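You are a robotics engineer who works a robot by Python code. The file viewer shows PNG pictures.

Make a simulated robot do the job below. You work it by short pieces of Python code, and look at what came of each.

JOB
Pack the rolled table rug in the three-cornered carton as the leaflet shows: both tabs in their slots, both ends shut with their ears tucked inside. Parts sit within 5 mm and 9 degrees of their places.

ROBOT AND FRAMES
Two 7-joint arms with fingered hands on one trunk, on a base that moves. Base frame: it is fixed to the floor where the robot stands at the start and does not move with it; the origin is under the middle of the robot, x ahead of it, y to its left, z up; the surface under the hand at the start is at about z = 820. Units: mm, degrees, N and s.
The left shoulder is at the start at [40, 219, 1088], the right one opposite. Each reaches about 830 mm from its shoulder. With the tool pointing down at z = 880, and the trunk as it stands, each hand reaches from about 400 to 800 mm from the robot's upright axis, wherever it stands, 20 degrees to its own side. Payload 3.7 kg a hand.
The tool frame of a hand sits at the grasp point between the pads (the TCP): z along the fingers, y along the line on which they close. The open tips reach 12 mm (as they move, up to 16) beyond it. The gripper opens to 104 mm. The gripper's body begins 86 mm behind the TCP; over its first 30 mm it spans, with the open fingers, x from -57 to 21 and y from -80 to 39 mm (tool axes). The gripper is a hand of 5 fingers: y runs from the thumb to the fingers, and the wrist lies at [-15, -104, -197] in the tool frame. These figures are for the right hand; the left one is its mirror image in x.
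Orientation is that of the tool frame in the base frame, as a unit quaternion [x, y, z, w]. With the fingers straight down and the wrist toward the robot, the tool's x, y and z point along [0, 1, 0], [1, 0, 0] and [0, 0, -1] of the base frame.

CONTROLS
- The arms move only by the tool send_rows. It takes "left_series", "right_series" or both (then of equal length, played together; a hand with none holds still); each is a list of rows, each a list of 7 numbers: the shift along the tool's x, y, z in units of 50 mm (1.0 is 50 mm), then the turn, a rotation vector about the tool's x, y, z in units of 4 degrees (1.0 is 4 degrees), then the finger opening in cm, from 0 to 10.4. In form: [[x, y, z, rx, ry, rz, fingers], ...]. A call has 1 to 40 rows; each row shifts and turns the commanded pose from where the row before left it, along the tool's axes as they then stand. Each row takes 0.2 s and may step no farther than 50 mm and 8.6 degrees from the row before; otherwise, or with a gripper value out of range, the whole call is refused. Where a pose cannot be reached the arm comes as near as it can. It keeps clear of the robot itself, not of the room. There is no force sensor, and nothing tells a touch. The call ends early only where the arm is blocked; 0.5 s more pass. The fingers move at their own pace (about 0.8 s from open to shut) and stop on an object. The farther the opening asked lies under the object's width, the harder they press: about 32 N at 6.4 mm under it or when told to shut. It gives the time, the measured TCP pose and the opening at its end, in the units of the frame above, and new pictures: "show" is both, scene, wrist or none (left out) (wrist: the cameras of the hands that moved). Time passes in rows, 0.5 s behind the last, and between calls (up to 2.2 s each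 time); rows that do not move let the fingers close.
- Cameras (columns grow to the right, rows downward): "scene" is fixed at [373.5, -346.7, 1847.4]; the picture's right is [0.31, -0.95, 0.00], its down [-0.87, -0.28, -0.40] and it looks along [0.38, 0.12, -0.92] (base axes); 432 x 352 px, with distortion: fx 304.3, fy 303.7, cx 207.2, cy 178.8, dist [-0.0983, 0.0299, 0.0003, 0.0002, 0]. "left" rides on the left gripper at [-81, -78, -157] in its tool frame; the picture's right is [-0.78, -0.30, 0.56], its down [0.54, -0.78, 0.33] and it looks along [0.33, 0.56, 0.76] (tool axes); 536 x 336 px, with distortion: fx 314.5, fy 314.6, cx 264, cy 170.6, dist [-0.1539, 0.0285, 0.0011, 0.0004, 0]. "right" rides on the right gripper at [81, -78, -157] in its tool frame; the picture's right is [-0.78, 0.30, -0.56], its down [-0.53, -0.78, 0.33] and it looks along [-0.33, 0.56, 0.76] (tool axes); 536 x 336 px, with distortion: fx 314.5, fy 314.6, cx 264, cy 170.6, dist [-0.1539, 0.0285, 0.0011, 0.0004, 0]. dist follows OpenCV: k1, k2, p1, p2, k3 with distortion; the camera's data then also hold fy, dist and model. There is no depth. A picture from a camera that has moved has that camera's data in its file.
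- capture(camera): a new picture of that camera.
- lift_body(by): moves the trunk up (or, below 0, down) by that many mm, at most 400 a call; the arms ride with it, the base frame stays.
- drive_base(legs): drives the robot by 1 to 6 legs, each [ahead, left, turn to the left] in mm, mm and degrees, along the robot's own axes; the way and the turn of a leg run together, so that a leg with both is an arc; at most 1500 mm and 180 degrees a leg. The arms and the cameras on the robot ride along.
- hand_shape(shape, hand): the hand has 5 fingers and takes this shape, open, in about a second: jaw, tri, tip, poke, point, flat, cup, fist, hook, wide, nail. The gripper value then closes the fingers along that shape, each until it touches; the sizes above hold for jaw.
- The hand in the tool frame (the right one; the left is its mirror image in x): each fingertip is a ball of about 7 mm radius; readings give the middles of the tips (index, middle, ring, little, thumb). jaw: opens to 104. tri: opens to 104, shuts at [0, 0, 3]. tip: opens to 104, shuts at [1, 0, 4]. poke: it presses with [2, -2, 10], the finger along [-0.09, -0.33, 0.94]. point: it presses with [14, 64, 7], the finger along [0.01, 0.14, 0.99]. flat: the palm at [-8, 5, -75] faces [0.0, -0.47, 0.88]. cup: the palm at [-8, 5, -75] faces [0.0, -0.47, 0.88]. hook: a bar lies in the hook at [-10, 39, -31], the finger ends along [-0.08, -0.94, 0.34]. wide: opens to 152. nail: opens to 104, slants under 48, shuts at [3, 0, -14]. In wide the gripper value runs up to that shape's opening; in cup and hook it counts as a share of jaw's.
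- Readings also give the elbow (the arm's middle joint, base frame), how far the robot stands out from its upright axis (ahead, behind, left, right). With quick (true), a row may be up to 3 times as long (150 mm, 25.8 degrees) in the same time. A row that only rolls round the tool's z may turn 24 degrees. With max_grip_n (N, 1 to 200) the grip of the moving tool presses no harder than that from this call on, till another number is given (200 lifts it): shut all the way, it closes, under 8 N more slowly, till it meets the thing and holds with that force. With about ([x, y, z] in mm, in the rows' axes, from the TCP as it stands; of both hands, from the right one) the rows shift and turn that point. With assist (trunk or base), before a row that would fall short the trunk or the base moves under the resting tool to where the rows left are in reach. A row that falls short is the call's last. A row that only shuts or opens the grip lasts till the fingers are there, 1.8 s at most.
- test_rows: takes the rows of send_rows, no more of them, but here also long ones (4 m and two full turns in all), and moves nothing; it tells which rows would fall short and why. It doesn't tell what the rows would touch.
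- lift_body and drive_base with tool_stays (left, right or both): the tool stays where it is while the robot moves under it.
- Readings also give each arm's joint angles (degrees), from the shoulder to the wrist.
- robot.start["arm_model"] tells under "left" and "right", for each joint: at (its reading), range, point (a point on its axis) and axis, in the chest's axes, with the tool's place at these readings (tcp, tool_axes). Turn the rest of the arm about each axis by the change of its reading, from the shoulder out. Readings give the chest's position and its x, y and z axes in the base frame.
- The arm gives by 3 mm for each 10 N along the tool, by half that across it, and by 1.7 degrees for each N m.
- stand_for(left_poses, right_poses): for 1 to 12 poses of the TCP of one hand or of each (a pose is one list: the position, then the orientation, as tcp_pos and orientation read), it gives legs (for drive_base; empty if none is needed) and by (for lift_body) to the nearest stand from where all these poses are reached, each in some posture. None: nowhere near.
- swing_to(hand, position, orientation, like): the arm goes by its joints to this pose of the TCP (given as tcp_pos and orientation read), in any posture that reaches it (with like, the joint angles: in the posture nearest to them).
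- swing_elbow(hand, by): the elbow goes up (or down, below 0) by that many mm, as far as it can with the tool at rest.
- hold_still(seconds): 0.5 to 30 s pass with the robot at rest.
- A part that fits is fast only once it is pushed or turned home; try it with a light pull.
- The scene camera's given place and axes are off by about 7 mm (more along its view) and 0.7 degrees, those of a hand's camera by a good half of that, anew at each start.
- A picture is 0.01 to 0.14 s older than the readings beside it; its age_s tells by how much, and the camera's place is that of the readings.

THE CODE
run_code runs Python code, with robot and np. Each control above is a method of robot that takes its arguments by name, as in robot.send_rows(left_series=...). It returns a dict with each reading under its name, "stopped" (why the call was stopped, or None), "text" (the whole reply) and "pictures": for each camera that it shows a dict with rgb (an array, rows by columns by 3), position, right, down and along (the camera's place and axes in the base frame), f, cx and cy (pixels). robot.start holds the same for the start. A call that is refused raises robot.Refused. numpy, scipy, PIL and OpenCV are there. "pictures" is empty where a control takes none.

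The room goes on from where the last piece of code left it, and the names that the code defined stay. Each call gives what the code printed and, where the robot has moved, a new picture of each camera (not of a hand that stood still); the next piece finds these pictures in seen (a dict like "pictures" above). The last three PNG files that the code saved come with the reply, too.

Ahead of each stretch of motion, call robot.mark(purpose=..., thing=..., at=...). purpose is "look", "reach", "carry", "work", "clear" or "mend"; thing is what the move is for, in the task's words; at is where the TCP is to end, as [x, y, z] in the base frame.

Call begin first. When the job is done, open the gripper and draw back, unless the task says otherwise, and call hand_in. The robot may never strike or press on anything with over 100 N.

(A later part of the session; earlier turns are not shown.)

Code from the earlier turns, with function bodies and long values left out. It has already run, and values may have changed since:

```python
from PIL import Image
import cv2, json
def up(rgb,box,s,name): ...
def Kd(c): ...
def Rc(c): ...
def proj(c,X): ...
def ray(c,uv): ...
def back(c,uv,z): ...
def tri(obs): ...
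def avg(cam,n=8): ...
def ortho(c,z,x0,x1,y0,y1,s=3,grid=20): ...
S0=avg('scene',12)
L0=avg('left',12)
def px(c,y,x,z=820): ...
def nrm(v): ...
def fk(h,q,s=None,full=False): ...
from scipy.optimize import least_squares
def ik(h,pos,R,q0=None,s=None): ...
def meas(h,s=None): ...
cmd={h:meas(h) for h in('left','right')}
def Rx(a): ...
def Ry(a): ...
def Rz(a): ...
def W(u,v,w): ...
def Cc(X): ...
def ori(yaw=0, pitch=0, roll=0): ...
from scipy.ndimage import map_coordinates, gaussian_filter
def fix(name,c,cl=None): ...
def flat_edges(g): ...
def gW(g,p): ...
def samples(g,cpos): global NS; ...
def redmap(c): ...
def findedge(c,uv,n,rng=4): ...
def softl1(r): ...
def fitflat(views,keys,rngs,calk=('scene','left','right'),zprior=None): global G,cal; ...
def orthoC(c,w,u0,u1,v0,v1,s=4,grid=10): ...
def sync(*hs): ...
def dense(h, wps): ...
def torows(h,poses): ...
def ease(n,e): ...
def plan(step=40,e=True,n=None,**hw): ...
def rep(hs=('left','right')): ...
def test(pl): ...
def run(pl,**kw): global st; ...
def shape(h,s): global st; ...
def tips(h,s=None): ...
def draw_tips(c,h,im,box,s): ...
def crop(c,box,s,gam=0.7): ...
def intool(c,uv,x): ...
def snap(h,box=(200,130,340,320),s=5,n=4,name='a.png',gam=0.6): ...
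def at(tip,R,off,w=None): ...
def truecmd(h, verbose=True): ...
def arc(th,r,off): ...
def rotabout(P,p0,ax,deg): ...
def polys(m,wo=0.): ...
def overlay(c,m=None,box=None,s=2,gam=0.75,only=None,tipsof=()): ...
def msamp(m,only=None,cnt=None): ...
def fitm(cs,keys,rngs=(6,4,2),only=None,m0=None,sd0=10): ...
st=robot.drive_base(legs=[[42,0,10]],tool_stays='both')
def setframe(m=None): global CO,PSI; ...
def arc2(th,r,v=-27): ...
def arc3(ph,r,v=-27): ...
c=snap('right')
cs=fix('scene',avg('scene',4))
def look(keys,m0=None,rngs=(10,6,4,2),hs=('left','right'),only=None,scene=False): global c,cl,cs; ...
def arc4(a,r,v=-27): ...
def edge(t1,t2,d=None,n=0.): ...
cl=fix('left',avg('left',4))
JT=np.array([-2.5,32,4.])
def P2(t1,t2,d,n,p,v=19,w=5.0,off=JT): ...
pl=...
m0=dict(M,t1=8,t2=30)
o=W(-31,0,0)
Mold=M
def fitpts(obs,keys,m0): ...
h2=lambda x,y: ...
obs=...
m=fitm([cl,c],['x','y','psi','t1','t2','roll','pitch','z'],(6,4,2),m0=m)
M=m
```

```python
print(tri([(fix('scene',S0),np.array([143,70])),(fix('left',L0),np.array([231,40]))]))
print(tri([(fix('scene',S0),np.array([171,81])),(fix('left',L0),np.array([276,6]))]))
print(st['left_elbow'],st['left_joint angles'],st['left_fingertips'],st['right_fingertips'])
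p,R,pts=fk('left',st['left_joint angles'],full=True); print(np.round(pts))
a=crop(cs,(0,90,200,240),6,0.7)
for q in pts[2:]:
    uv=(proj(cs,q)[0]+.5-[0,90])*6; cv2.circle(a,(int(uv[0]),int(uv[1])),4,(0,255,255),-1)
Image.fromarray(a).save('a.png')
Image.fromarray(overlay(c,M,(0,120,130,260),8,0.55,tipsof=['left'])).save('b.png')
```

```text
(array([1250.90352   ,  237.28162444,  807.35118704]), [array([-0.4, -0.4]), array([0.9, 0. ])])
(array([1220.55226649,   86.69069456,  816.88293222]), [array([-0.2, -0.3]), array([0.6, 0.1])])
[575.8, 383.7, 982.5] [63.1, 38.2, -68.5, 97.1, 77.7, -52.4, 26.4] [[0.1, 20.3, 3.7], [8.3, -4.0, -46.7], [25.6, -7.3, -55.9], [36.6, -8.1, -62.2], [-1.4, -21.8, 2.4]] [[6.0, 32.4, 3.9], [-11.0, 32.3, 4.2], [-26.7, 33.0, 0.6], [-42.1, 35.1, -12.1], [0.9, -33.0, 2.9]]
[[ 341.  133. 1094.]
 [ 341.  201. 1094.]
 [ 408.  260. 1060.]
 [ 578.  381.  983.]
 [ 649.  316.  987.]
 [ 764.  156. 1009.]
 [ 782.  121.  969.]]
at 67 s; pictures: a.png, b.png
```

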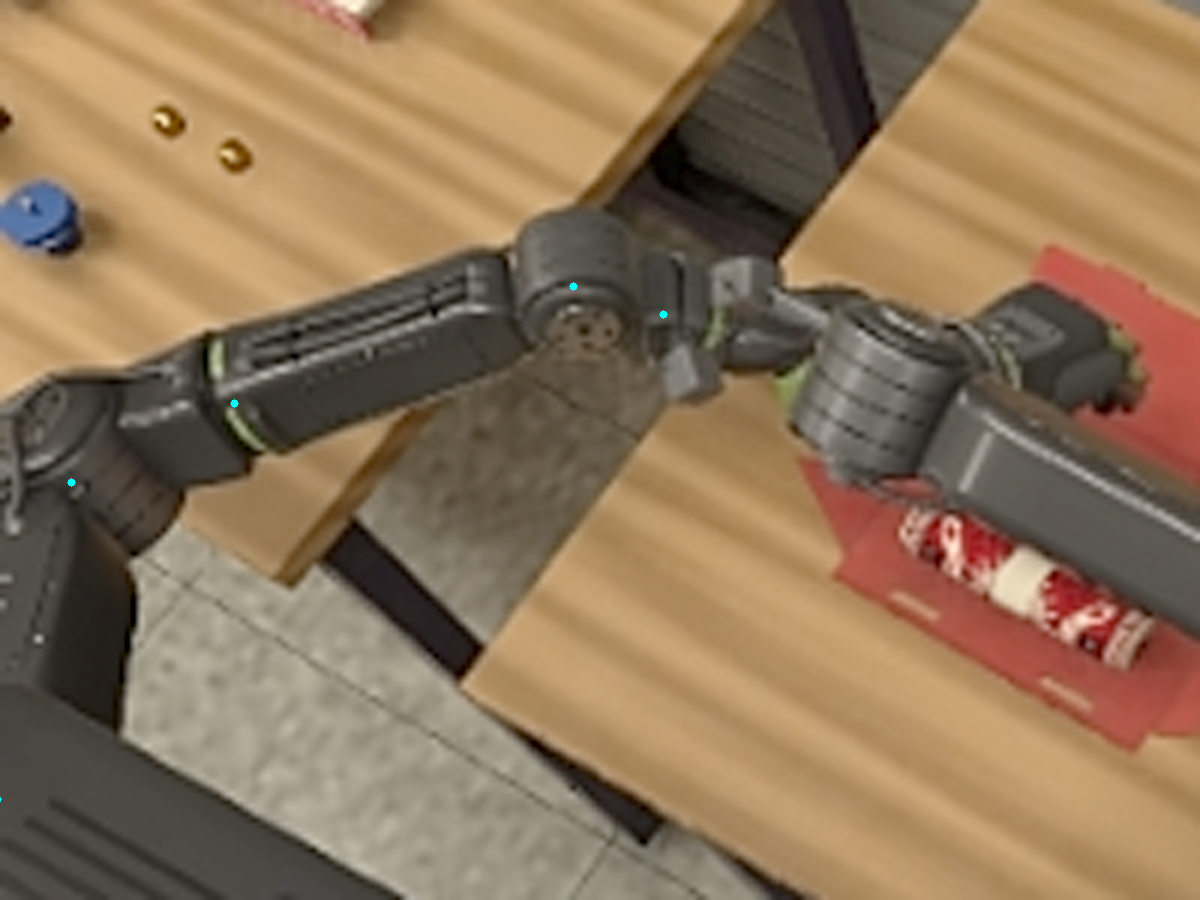

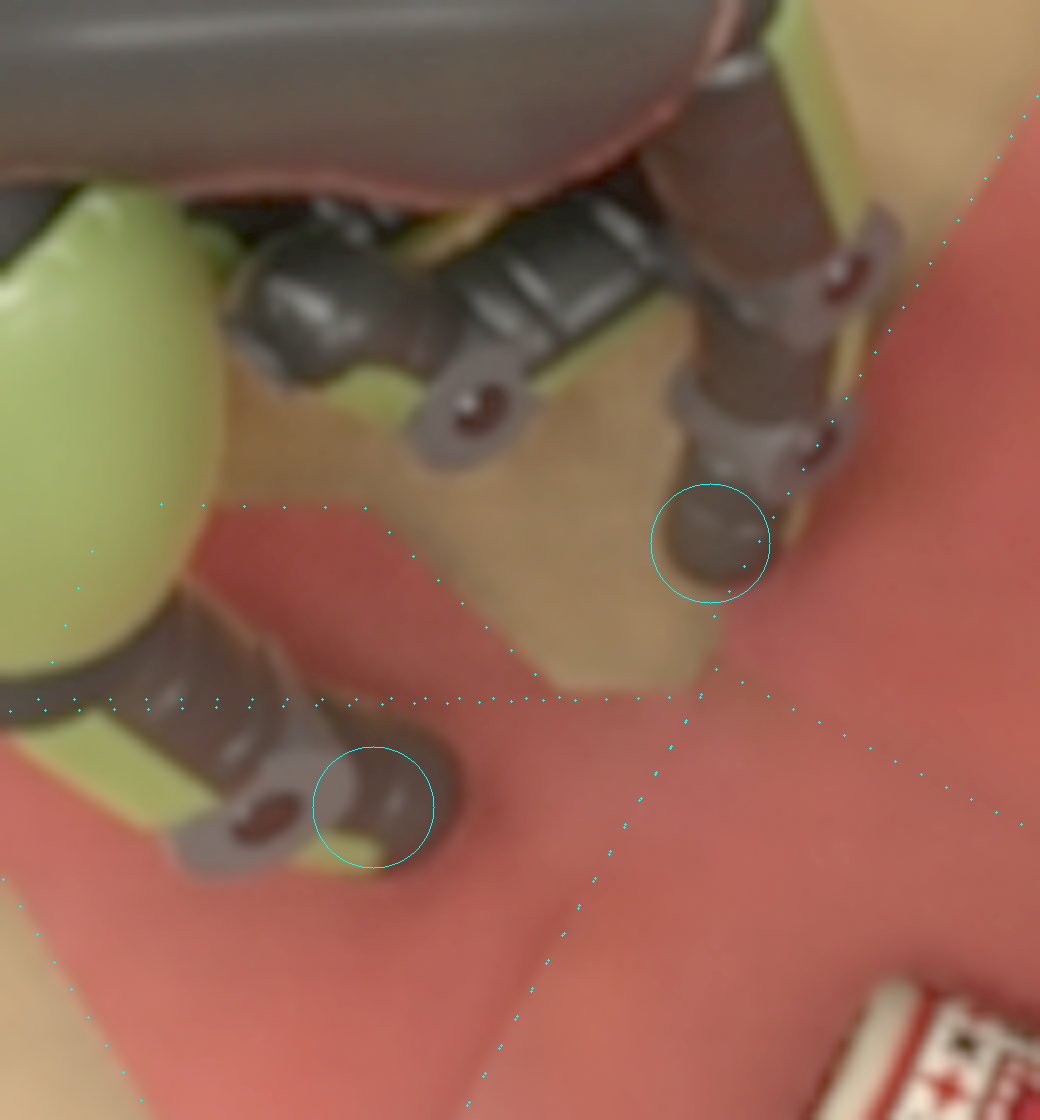

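```python
M=fitm([cl,c],['x','y','psi','t2'],(2,),m0=dict(M,t1=0,roll=0,pitch=0,z=818.5)); setframe()
robot.mark(purpose='mend',thing='carton slid: new hold on the left end flap',at=W(-41,230,-8).tolist())
OL=ori(-90,0,0); pL=Cc(cmd['left'][0])
pl=plan(step=40,left=[(W(pL[0]-2,pL[1]+6,32),cmd['left'][1],2.6),(W(-38,190,50),ori(-58,0,-12),6),(W(-41,232,40),OL,10)],right=[(W(70,60,135),ori(0,-10),8),(W(135,86,100),ori(0,-18),10)])
test(pl); run(pl)
shape('left','flat'); shape('right','tri')
m=look(['x','y','psi','t2'],M,rngs=(4,2)); print(Cc(tips('left')).round(1))
```

```text
[136, 93] med px 0.29 {'x': (781.5, 0.0), 'y': (-109.9, 0.1), 'psi': (-12.6, 0.0), 't2': (27.2, 0.1)}
every row is in reach
left fingertips at the last pose, as now bent (base frame): [[788.0, 106.0, 854.0], [801.0, 128.0, 905.0], [817.0, 127.0, 914.0], [829.0, 126.0, 920.0], [796.0, 147.0, 855.0]]
right fingertips at the last pose, as now bent (base frame): [[962.0, -56.0, 905.0], [958.0, -73.0, 905.0], [957.0, -89.0, 908.0], [959.0, -105.0, 919.0], [901.0, -48.0, 926.0]]
t 70.8 stopped None
left C [-42.  231.5  40.3] err [-1.  -0.5  0.3] rot [-0.3 -0.3  0.5] w 89.7 q [ 68.  40. -62.  83. 104. -83. -63.]
right C [135.4  86.5  99.7] err [ 0.4  0.5 -0.3] rot [-0.1  0.2 -0.2] w 97.2 q [  91.    4.  -79.   46. -113.   87. -126.]
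96.2 [[-11.3, 92.9, -20.8], [11.3, 103.9, -16.8], [32.2, 93.4, -19.9], [55.9, 67.3, -28.6], [-46.9, 52.7, -44.5]]
99.7 [[9.1, 57.7, 3.0], [-8.2, 58.7, 4.0], [-24.5, -6.7, -52.5], [-36.6, -9.1, -54.9], [-0.3, -59.2, 2.4]]
[35, 0] med px 0.45 {'x': (780.5, 0.4), 'y': (-107.2, 0.7), 'psi': (-11.7, 0.2), 't2': (25.0, 0.3)}
[[-52.9 134.4  65.1]
 [-29.5 126.3  60.3]
 [ -8.2 135.   64.4]
 [ 13.3 156.7  76.6]
 [-81.4 174.1  87.6]]
at 73 s; pictures: scene, right, left, a.png, b.png
```

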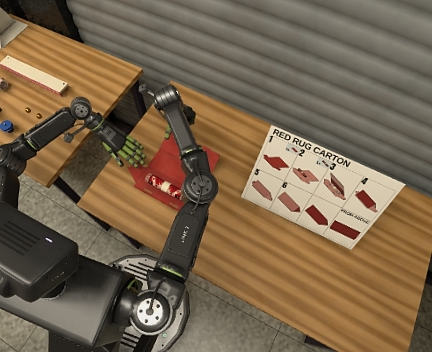

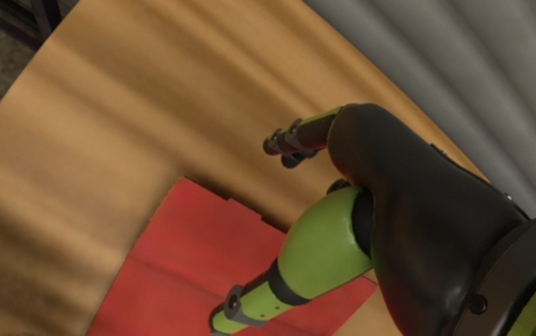

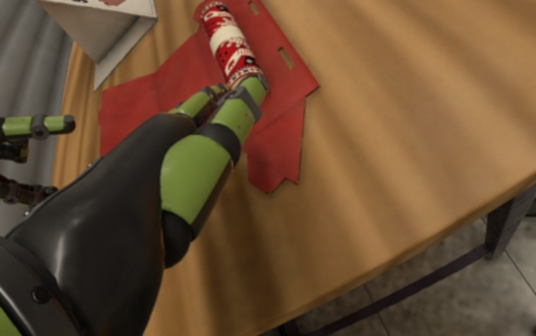

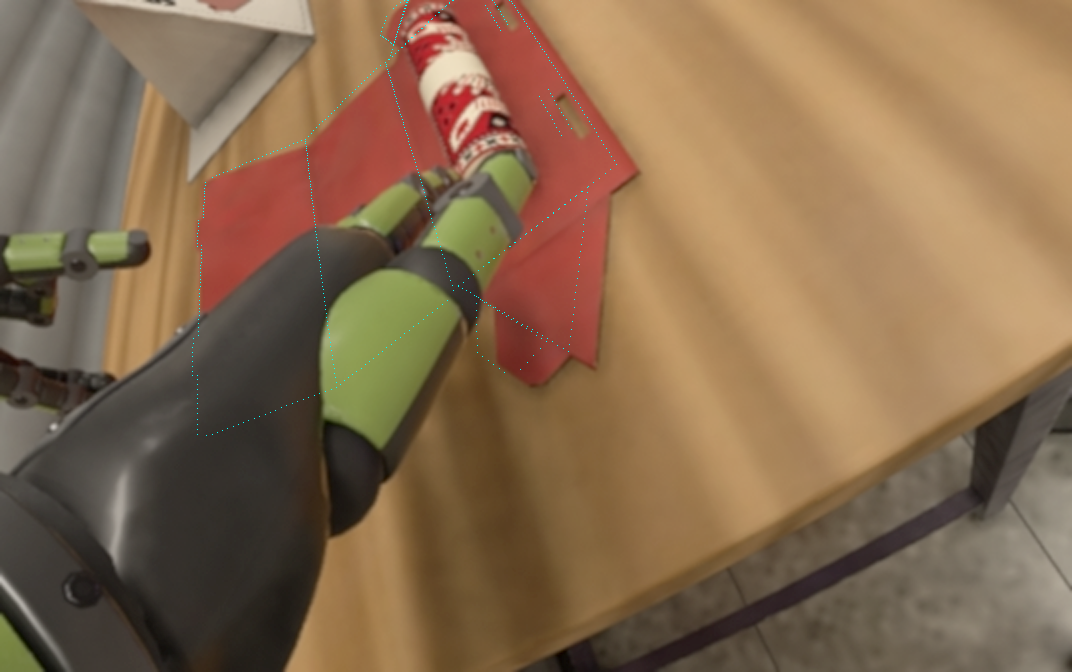

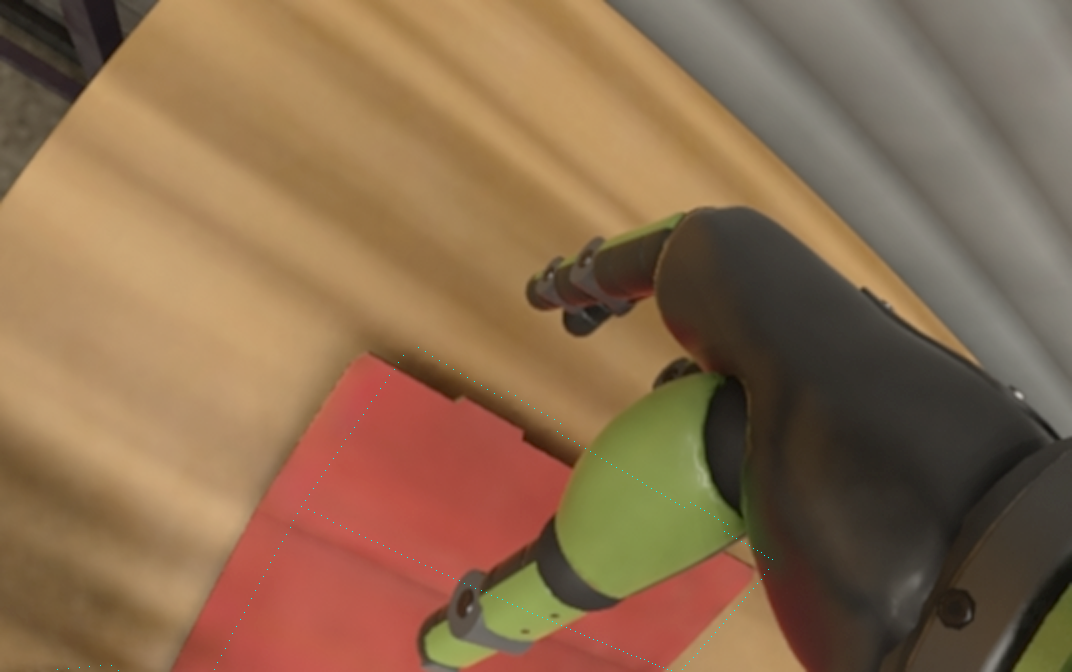

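```python
obs=[(cl,'base',1,h2(638,173)),(cl,'flapL',1,h2(596,367)),(cl,'flapL',0,h2(610,195)),(cl,'lid',2,h2(206,181)),(c,'lid',11,h2(368,352)),(c,'wall',3,h2(252,511))]
m=fitpts(obs,['x','y','psi','t2'],M)
m=fitm([cl,c],['x','y','psi','t2'],(6,4,2),m0=m); m_=fitm([cl],['x','y','psi','t2','z','fL','eL','t1'],(3,2),m0=m)
Image.fromarray(overlay(cl,m)).save('a.png');Image.fromarray(overlay(c,m)).save('b.png')
M=m; setframe(); print(Cc(tips('left')).round(1)); rep(); print(Cc([300,-17,820]))
Image.fromarray(orthoC(cs,19,-110,10,-120,120,5)).save('c.png')
```

```text
{'x': 777.3, 'y': -91.9, 'psi': -10.8, 't2': 31.4} [ 2.8 -0.7  1.4  0.   1.8 -0.3 -2.5  0.9  1.  -0.4  2.7 -2.3]
[145, 39] med px 0.55 {'x': (777.9, 0.1), 'y': (-91.9, 0.1), 'psi': (-11.2, 0.0), 't2': (29.6, 0.2)}
[150] med px 0.19 {'x': (777.5, 0.1), 'y': (-94.3, 0.3), 'psi': (-11.1, 0.0), 't2': (28.1, 0.6), 'z': (818.4, 0.3), 'fL': (-1.0, 0.4), 'eL': (-0.1, 1.8), 't1': (0.2, 0.3)}
[[-42.6 118.6  65.1]
 [-19.4 110.   60.3]
 [  2.1 118.2  64.4]
 [ 24.2 139.3  76.6]
 [-70.1 159.   87.6]]
left C [-29.3 215.5  40.2] err [-1.  -0.4  0.2] rot [-0.3 -0.3  0.5] w 0.0 q [ 68.  40. -62.  83. 104. -83. -63.]
right C [144.7  65.9 101.2] err [0.6 0.2 1.2] rot [-0.1  0.2 -0.2] w 99.7 q [  91.    3.  -79.   46. -113.   87. -127.]
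[-483.33713941  -19.3604962     1.5       ]
at 73 s; pictures: a.png, b.png, c.png
```

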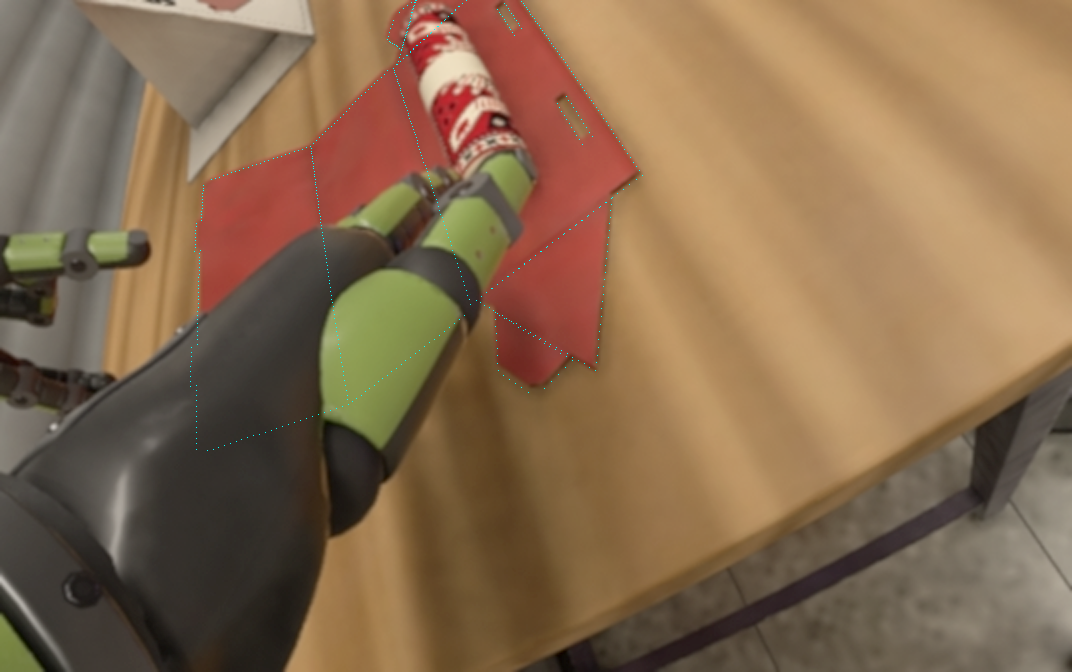

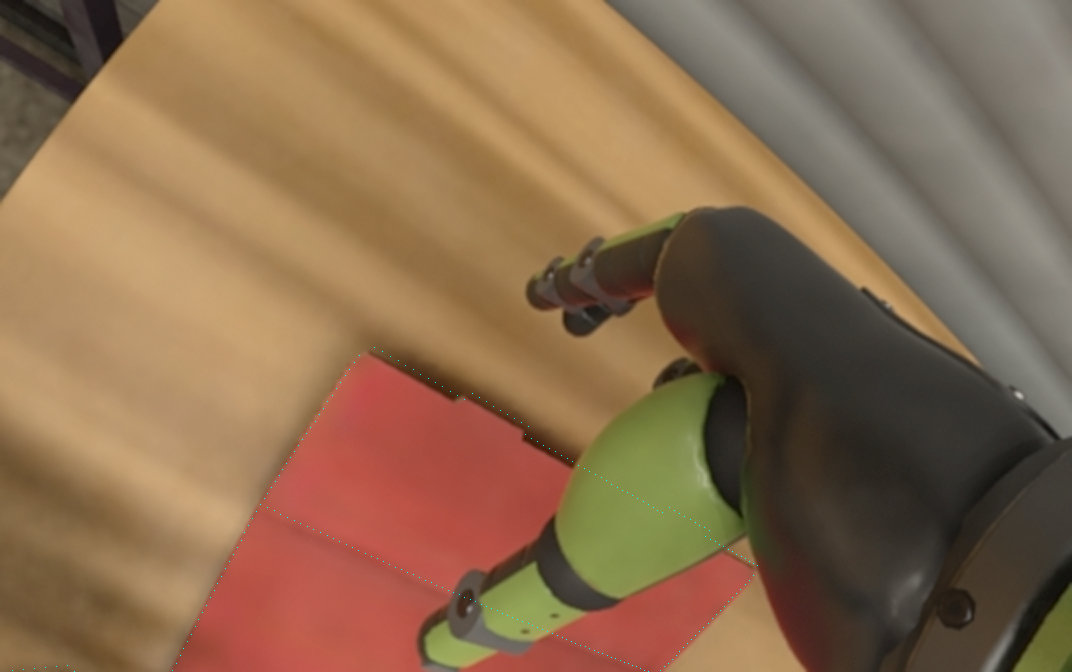

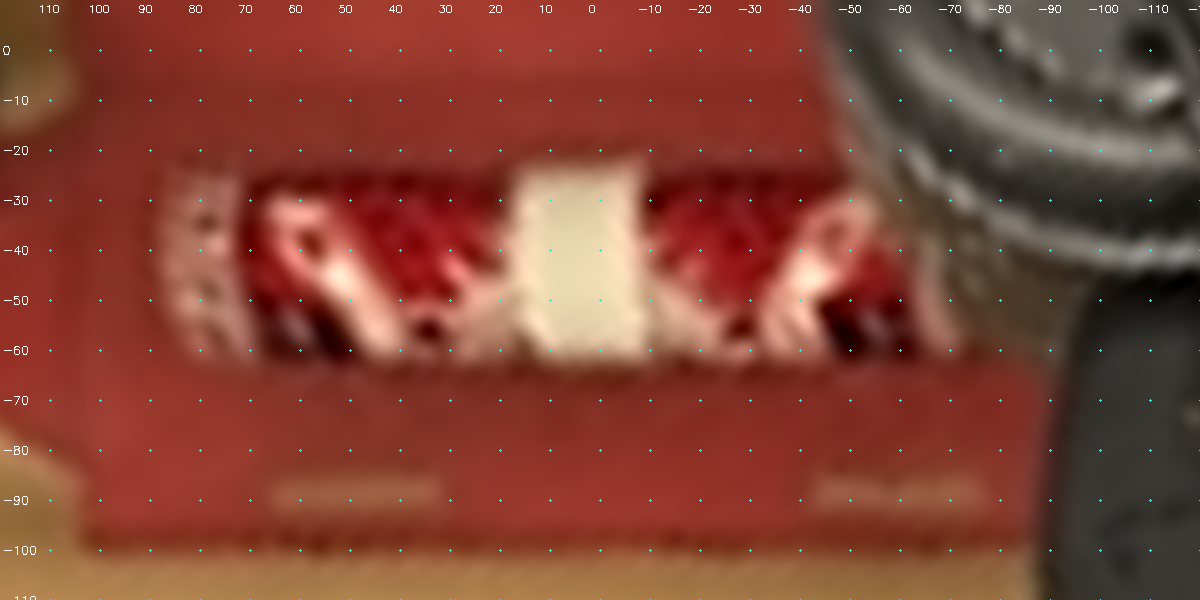

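```python
M=fitm([cl,c],['x','y','psi'],(3,2),m0=dict(M,t2=28.)); setframe()
for h in('left','right'): cmd[h]=(truecmd(h),cmd[h][1])
OL=ori(-90,8,0); FT=np.array([11.3,103.9,-16.8]); TT=np.array([0.5,32.3,4.])
def P2(t1,t2,d,n,p,v=88,w=5.0,off=TT):
    q=edge(t1,t2,d,n); return at((q[0],v,q[1]),ori(0,p),off,w)
robot.mark(purpose='reach',thing='left end flap (hold) and far edge of the lid',at=P2(0,28,72,10,-20)[0].tolist())
pl=plan(n=6,left=[at((-39.5,114,30),OL,FT,10.4),at((-39.5,114,13),OL,FT,10.4)],right=[P2(0,28,104,0,-20),P2(0,28,98,11,-20)])
pl['left']+=[at((-39.5,114,w),OL,FT,10.4) for w in(8,3,-1)]
pl['right']+=[P2(0,28,d,10.5,-20) for d in(88,78,72)]
test(pl); run(pl,max_grip_n=200); print(st['right_fingertips'],st['left_fingertips'],Cc(tips('left')).round(1))
m=look(['x','y','psi','t2'],M,rngs=(6,4,2))
```

```text
[146, 33] med px 0.5 {'x': (777.8, 0.1), 'y': (-93.0, 0.1), 'psi': (-11.0, 0.0)}
left true cmd [-28.1 217.3  39.7] mine [-27.8 217.1  40. ] meas [-28.8 216.7  40.2]
right true cmd [144.3  66.3 100. ] mine [144.2  66.4 100. ] meas [144.7  66.5 101.2]
every row is in reach
left fingertips at the last pose, as now bent (base frame): [[740.0, 38.0, 824.0], [761.0, 24.0, 820.0], [784.0, 30.0, 823.0], [810.0, 48.0, 832.0], [720.0, 85.0, 840.0]]
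right fingertips at the last pose, as now bent (base frame): [[972.0, -33.0, 836.0], [969.0, -50.0, 835.0], [923.0, -58.0, 910.0], [920.0, -68.0, 914.0], [862.0, -20.0, 877.0]]
t 75.3 stopped None
left C [-50.7 213.5 -30.6] err [ 0.1 -1.1  1.5] rot [-1.3 -0.4  0. ] w 0.0 q [ 56.  42. -59.  83. 108. -75. -72.]
right C [125.8  86.8  40.8] err [ 0.8 -0.7  0.5] rot [-0.1 -0.1 -0.5] w 48.2 q [  85.    2.  -81.   46. -113.   83. -124.]
[[9.2, 32.2, 4.1], [-9.5, 31.8, 3.9], [-24.7, -7.1, -55.5], [-37.0, -7.9, -62.0], [0.3, -33.1, 3.6]] [[-11.7, 97.2, -24.4], [9.6, 108.5, -22.0], [32.5, 98.3, -25.1], [54.8, 75.6, -35.7], [-40.6, 56.4, -47.1]] [[-62.7 121.5   9.1]
 [-41.4 109.9   8.7]
 [-18.5 120.5  10.3]
 [  3.8 144.6  17.3]
 [-91.7 165.4  24.7]]
[107, 19] med px 0.47 {'x': (777.9, 0.1), 'y': (-90.9, 0.2), 'psi': (-11.0, 0.1), 't2': (28.8, 0.1)}
at 75 s; pictures: scene, right, left, a.png, b.png
```

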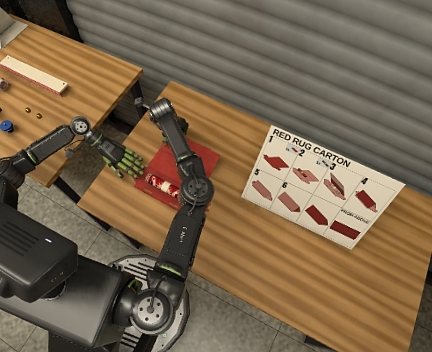

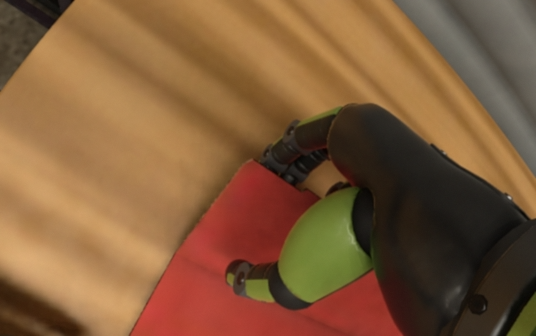

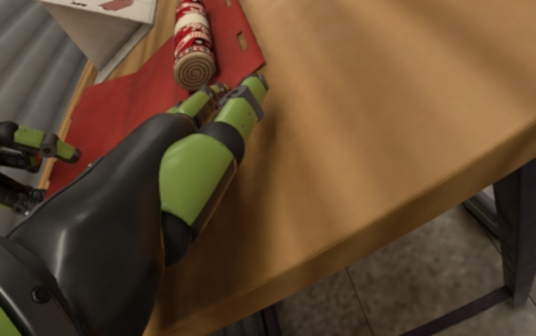

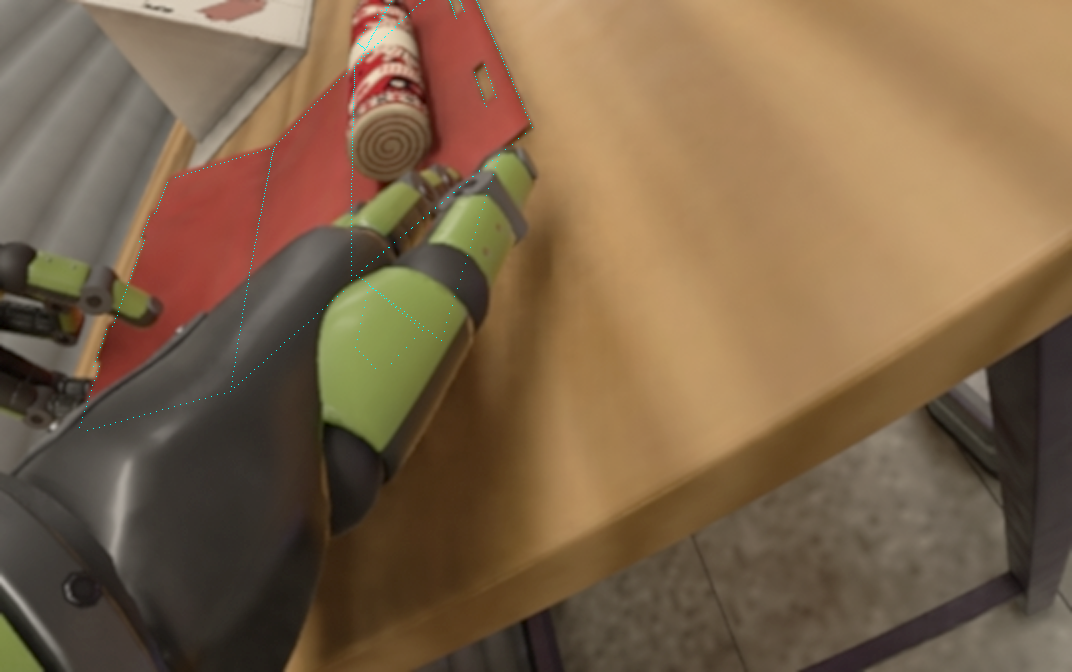

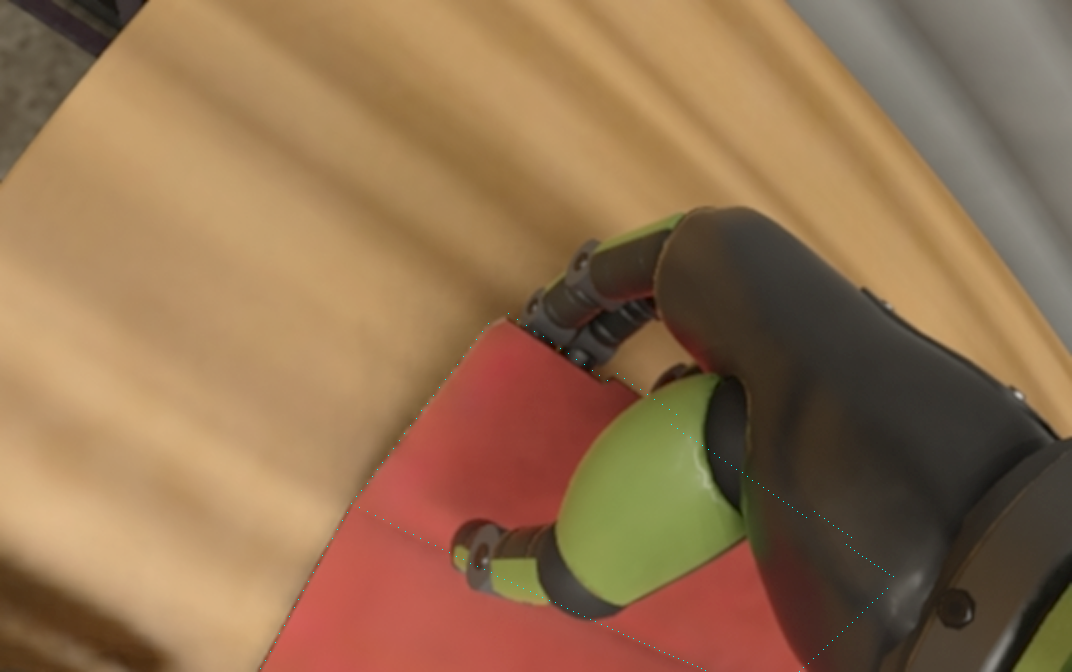

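```python
run({'left':[at((-39.5,114.5,w),OL,FT,10.4) for w in(-5,-9)]}); print(st['left_fingertips'],Cc(tips('left')).round(1))
m=look(['x','y','psi','t2'],M,rngs=(4,2)); mr=fitm([c],['x','y','psi','t2'],(4,2),m0=m,sd0=2)
p,R=meas('right'); print(((polys(m)['lid'][[10,11]]-p)@R).round(1),((polys(mr)['lid'][[10,11]]-p)@R).round(1))
```

```text
t 76.2 stopped None
left C [-49.  212.5 -32.5] err [ 1.8 -2.6  7.6] rot [-2.4 -0.7  0. ] w 0.0 q [ 55.  42. -59.  82. 109. -75. -74.]
[[-11.8, 98.1, -27.4], [11.6, 109.2, -23.2], [33.4, 99.2, -25.5], [54.8, 75.6, -35.7], [-40.6, 56.4, -47.1]] [[-61.2 121.   12.1]
 [-37.8 109.3  10.2]
 [-16.  119.5  10.9]
 [  5.3 144.6  16.9]
 [-90.2 165.5  23.6]]
[99, 23] med px 0.36 {'x': (776.4, 0.1), 'y': (-90.4, 0.2), 'psi': (-11.3, 0.1), 't2': (29.1, 0.1)}
[24] med px 0.13 {'x': (776.1, 0.4), 'y': (-89.8, 0.3), 'psi': (-11.5, 0.2), 't2': (29.7, 0.8)}
[[-14.9  29.6 -11.6]
 [ 25.6  29.5 -11.6]] [[-15.   28.9 -12. ]
 [ 25.5  29.  -12.1]]
at 76 s; pictures: scene, left, a.png, b.png
```

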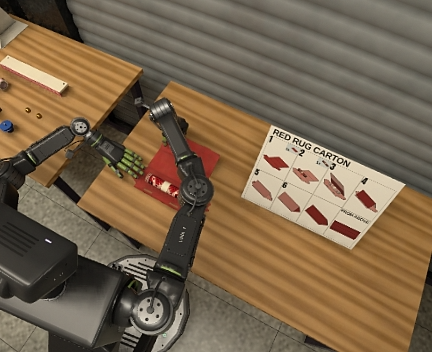

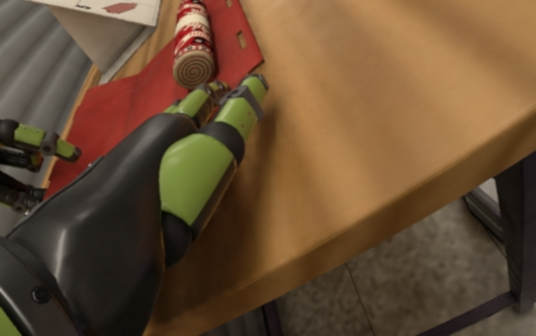

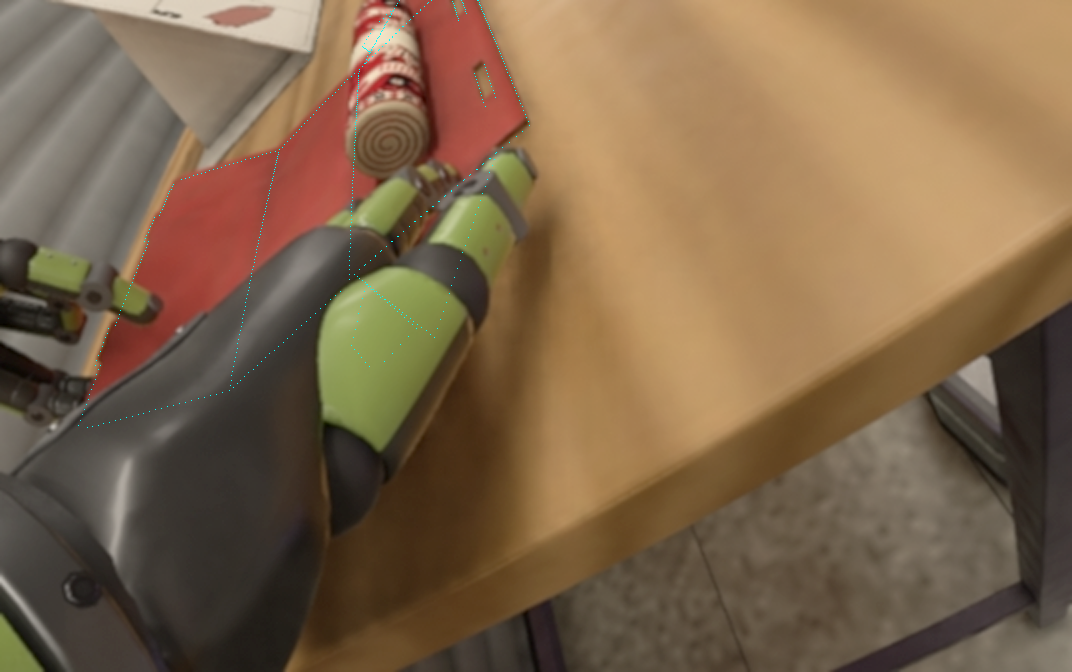

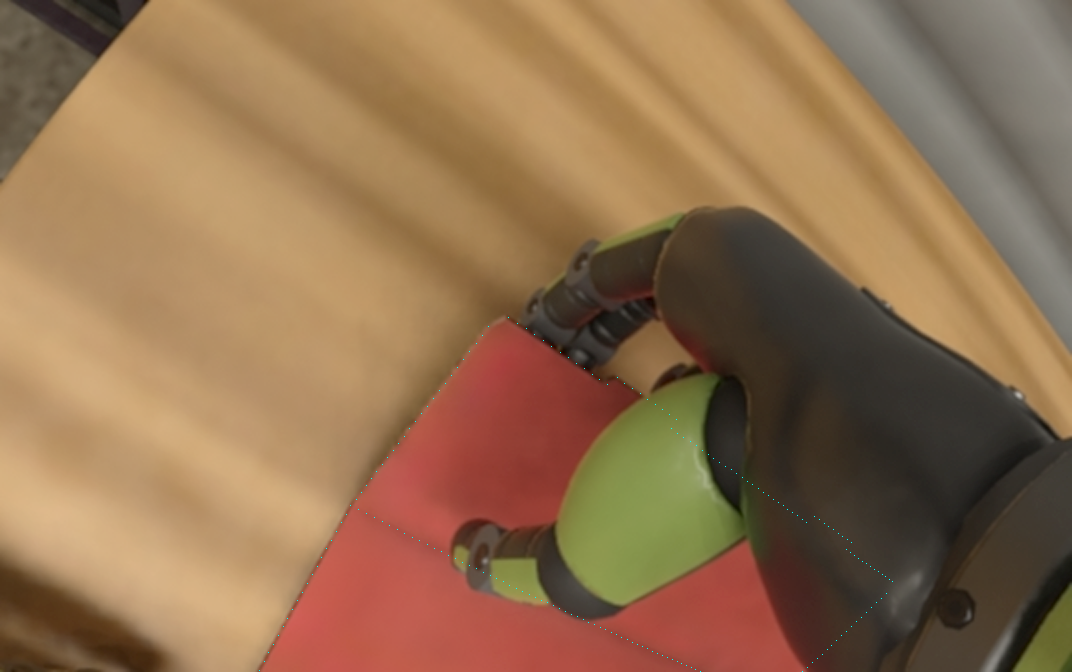

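```python
M=m; setframe(); rep(['right'])
robot.mark(purpose='work',thing='long wall of the carton, folded up over the rug',at=W(-75,86,95).tolist())
pl=plan(step=12,right=[P2(2,30,72,8.5,-20,86),P2(11,34,71.5,8.5,-20,86),P2(22,39,70,8.5,-19,86)])
run(pl); rep(['left']); print(st['right_fingertips'])
m=look(['x','y','psi','t1','t2','roll'],dict(M,t1=22,t2=39),rngs=(10,6,4,2))
p,R=meas('right'); print(((polys(m)['lid'][[10,11]]-p)@R).round(1))
```

```text
right C [127.   84.9  41. ] err [ 0.4 -0.8  0.7] rot [-0.  -0.  -0.3] w 48.2 q [  85.    2.  -81.   46. -113.   83. -124.]
t 78.5 stopped None
right C [ 90.8  86.8 103.8] err [-0.6  1.3 -0.6] rot [-0.1  0.1 -0.3] w 50.1 q [  90.    6.  -80.   60. -111.   91. -116.]
left C [-47.8 209.6 -31.9] err [ 2.  -2.9  8.2] rot [-2.9 -0.8 -0.1] w 96.0 q [ 55.  42. -58.  82. 109. -75. -74.]
[[10.5, 31.9, 4.6], [-7.3, 32.5, 5.0], [-24.7, -7.1, -55.5], [-37.0, -7.9, -62.0], [0.3, -33.1, 3.6]]
[90, 41] med px 0.34 {'x': (779.1, 0.1), 'y': (-89.7, 0.1), 'psi': (-10.2, 0.1), 't1': (20.1, 0.2), 't2': (45.1, 0.3), 'roll': (0.8, 0.1)}
[[-14.8  23.3 -11.8]
 [ 25.6  22.2 -12.1]]
at 78 s; pictures: scene, right, left, a.png, b.png
```

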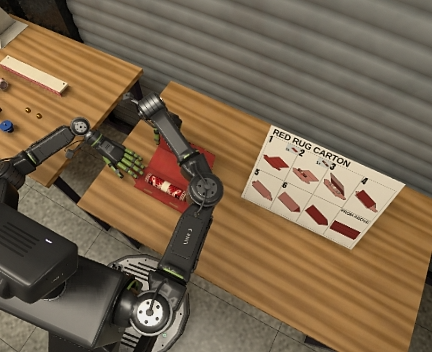

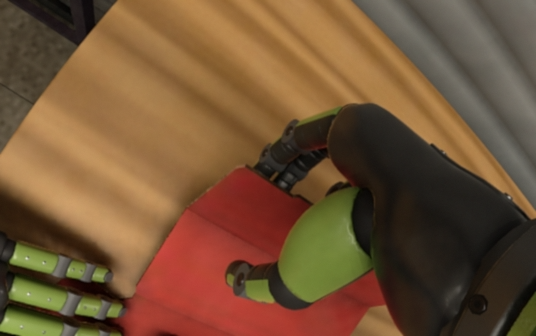

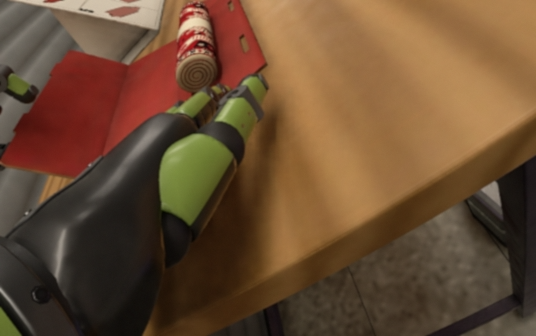

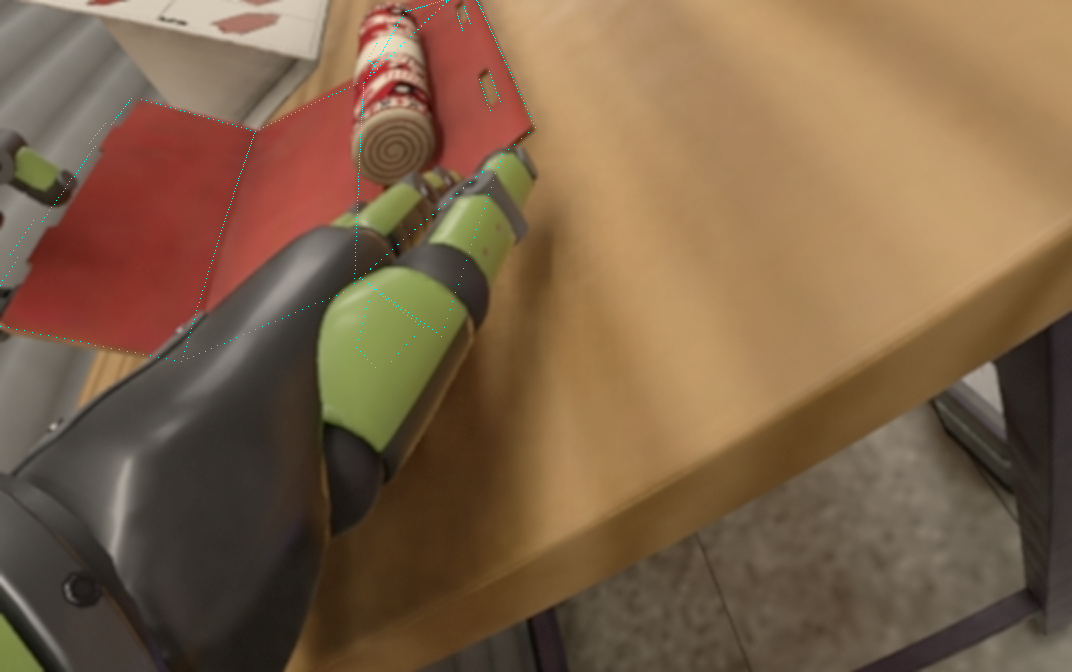

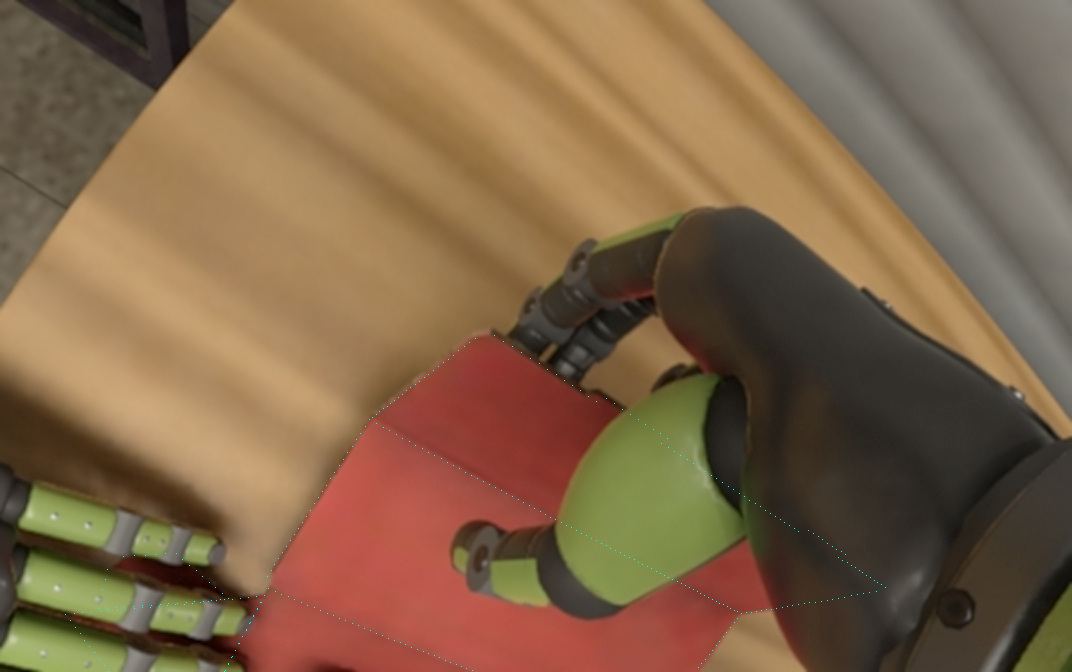

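```python
def findedge(c,uv,n,rng=4):
    rm=redmap(c); ts=np.arange(-rng-1.5,rng+1.51,0.25); res=np.full(len(uv),np.nan); Hh,Ww=rm.shape; gg=c['rgb'][...,1].astype(float)
    for i,(p,d) in enumerate(zip(uv,n)):
        if not(4<p[0]<Ww-5 and 4<p[1]<Hh-5): continue
        q=p+ts[:,None]*d; g=map_coordinates(gg,[q[:,1],q[:,0]],order=1); r_=map_coordinates(c['val'],[q[:,1],q[:,0]],order=1)
        ra=g/(r_+1); dv=ra[8:]-ra[:-8]; k=np.argmax(dv)
        if dv[k]<0.13 or k<1 or k>len(dv)-2: continue
        lo=max(0,k+4-8); hi=min(len(ts)-1,k+4+8)
        if ra[lo:k+4].min()>0.47 or ra[k+4:hi+1].max()>1.03 or r_[hi]<70: continue
        dg=g[8:]-g[:-8]
        if dg[k]>8: dv=dg; k=max(0,k-4)+np.argmax(dg[max(0,k-4):k+5])
        dd=np.clip(dv[max(0,k-4):k+5]-dv[k]*0.5,0,None); res[i]=(dd*ts[4:-4][max(0,k-4):k+5]).sum()/dd.sum()
    return res
def contact(m,h='right',off=TT):
    p,R=meas(h); b=(p+R@off-[m['x'],m['y'],m['z']])@Rz(m['psi']); a=np.radians(m['t1']+m['t2']); r=b[[0,2]]-edge(m['t1'],m['t2'],0)
    print('d,n,v',round(r@[np.cos(a),np.sin(a)],1),round(r@[np.sin(a),-np.cos(a)],1),round(b[1],1))
m=fitm([cl,c],['x','y','psi','t1','t2'],(6,4,2),m0=dict(m,roll=0)); contact(m)
M=m; setframe()
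pl=plan(step=12,right=[P2(33,48,66,9,-17,86),P2(44,52,64.5,9,-14,86),P2(55,56,63,9,-11,86)])
run(pl); rep(['left']); print(st['right_fingertips'])
m=look(['x','y','psi','t1','t2'],dict(M,t1=55,t2=56),rngs=(10,6,4,2)); contact(m)
```

```text
[119, 44] med px 0.32 {'x': (777.9, 0.1), 'y': (-91.6, 0.1), 'psi': (-11.0, 0.1), 't1': (16.0, 0.1), 't2': (49.0, 0.3)}
d,n,v 74.2 5.6 87.5
t 81.0 stopped None
right C [  3.2  86.  144.1] err [-0.7  0.5  0.9] rot [-0.1 -0.1  0. ] w 49.2 q [  95.   13.  -81.   91. -112.   99.  -95.]
left C [-48.7 211.  -32. ] err [ 2.  -2.6  8.1] rot [-3.  -0.8 -0.1] w 96.0 q [ 55.  42. -58.  82. 109. -75. -75.]
[[8.1, 31.9, 4.1], [-9.3, 32.3, 3.6], [-24.7, -7.1, -55.5], [-37.0, -7.9, -62.0], [0.3, -33.1, 3.6]]
[92, 78] med px 0.57 {'x': (777.6, 0.1), 'y': (-90.9, 0.1), 'psi': (-10.7, 0.1), 't1': (51.0, 0.2), 't2': (64.2, 0.4)}
d,n,v 68.2 11.5 85.7
at 81 s; pictures: scene, right, a.png, b.png
```

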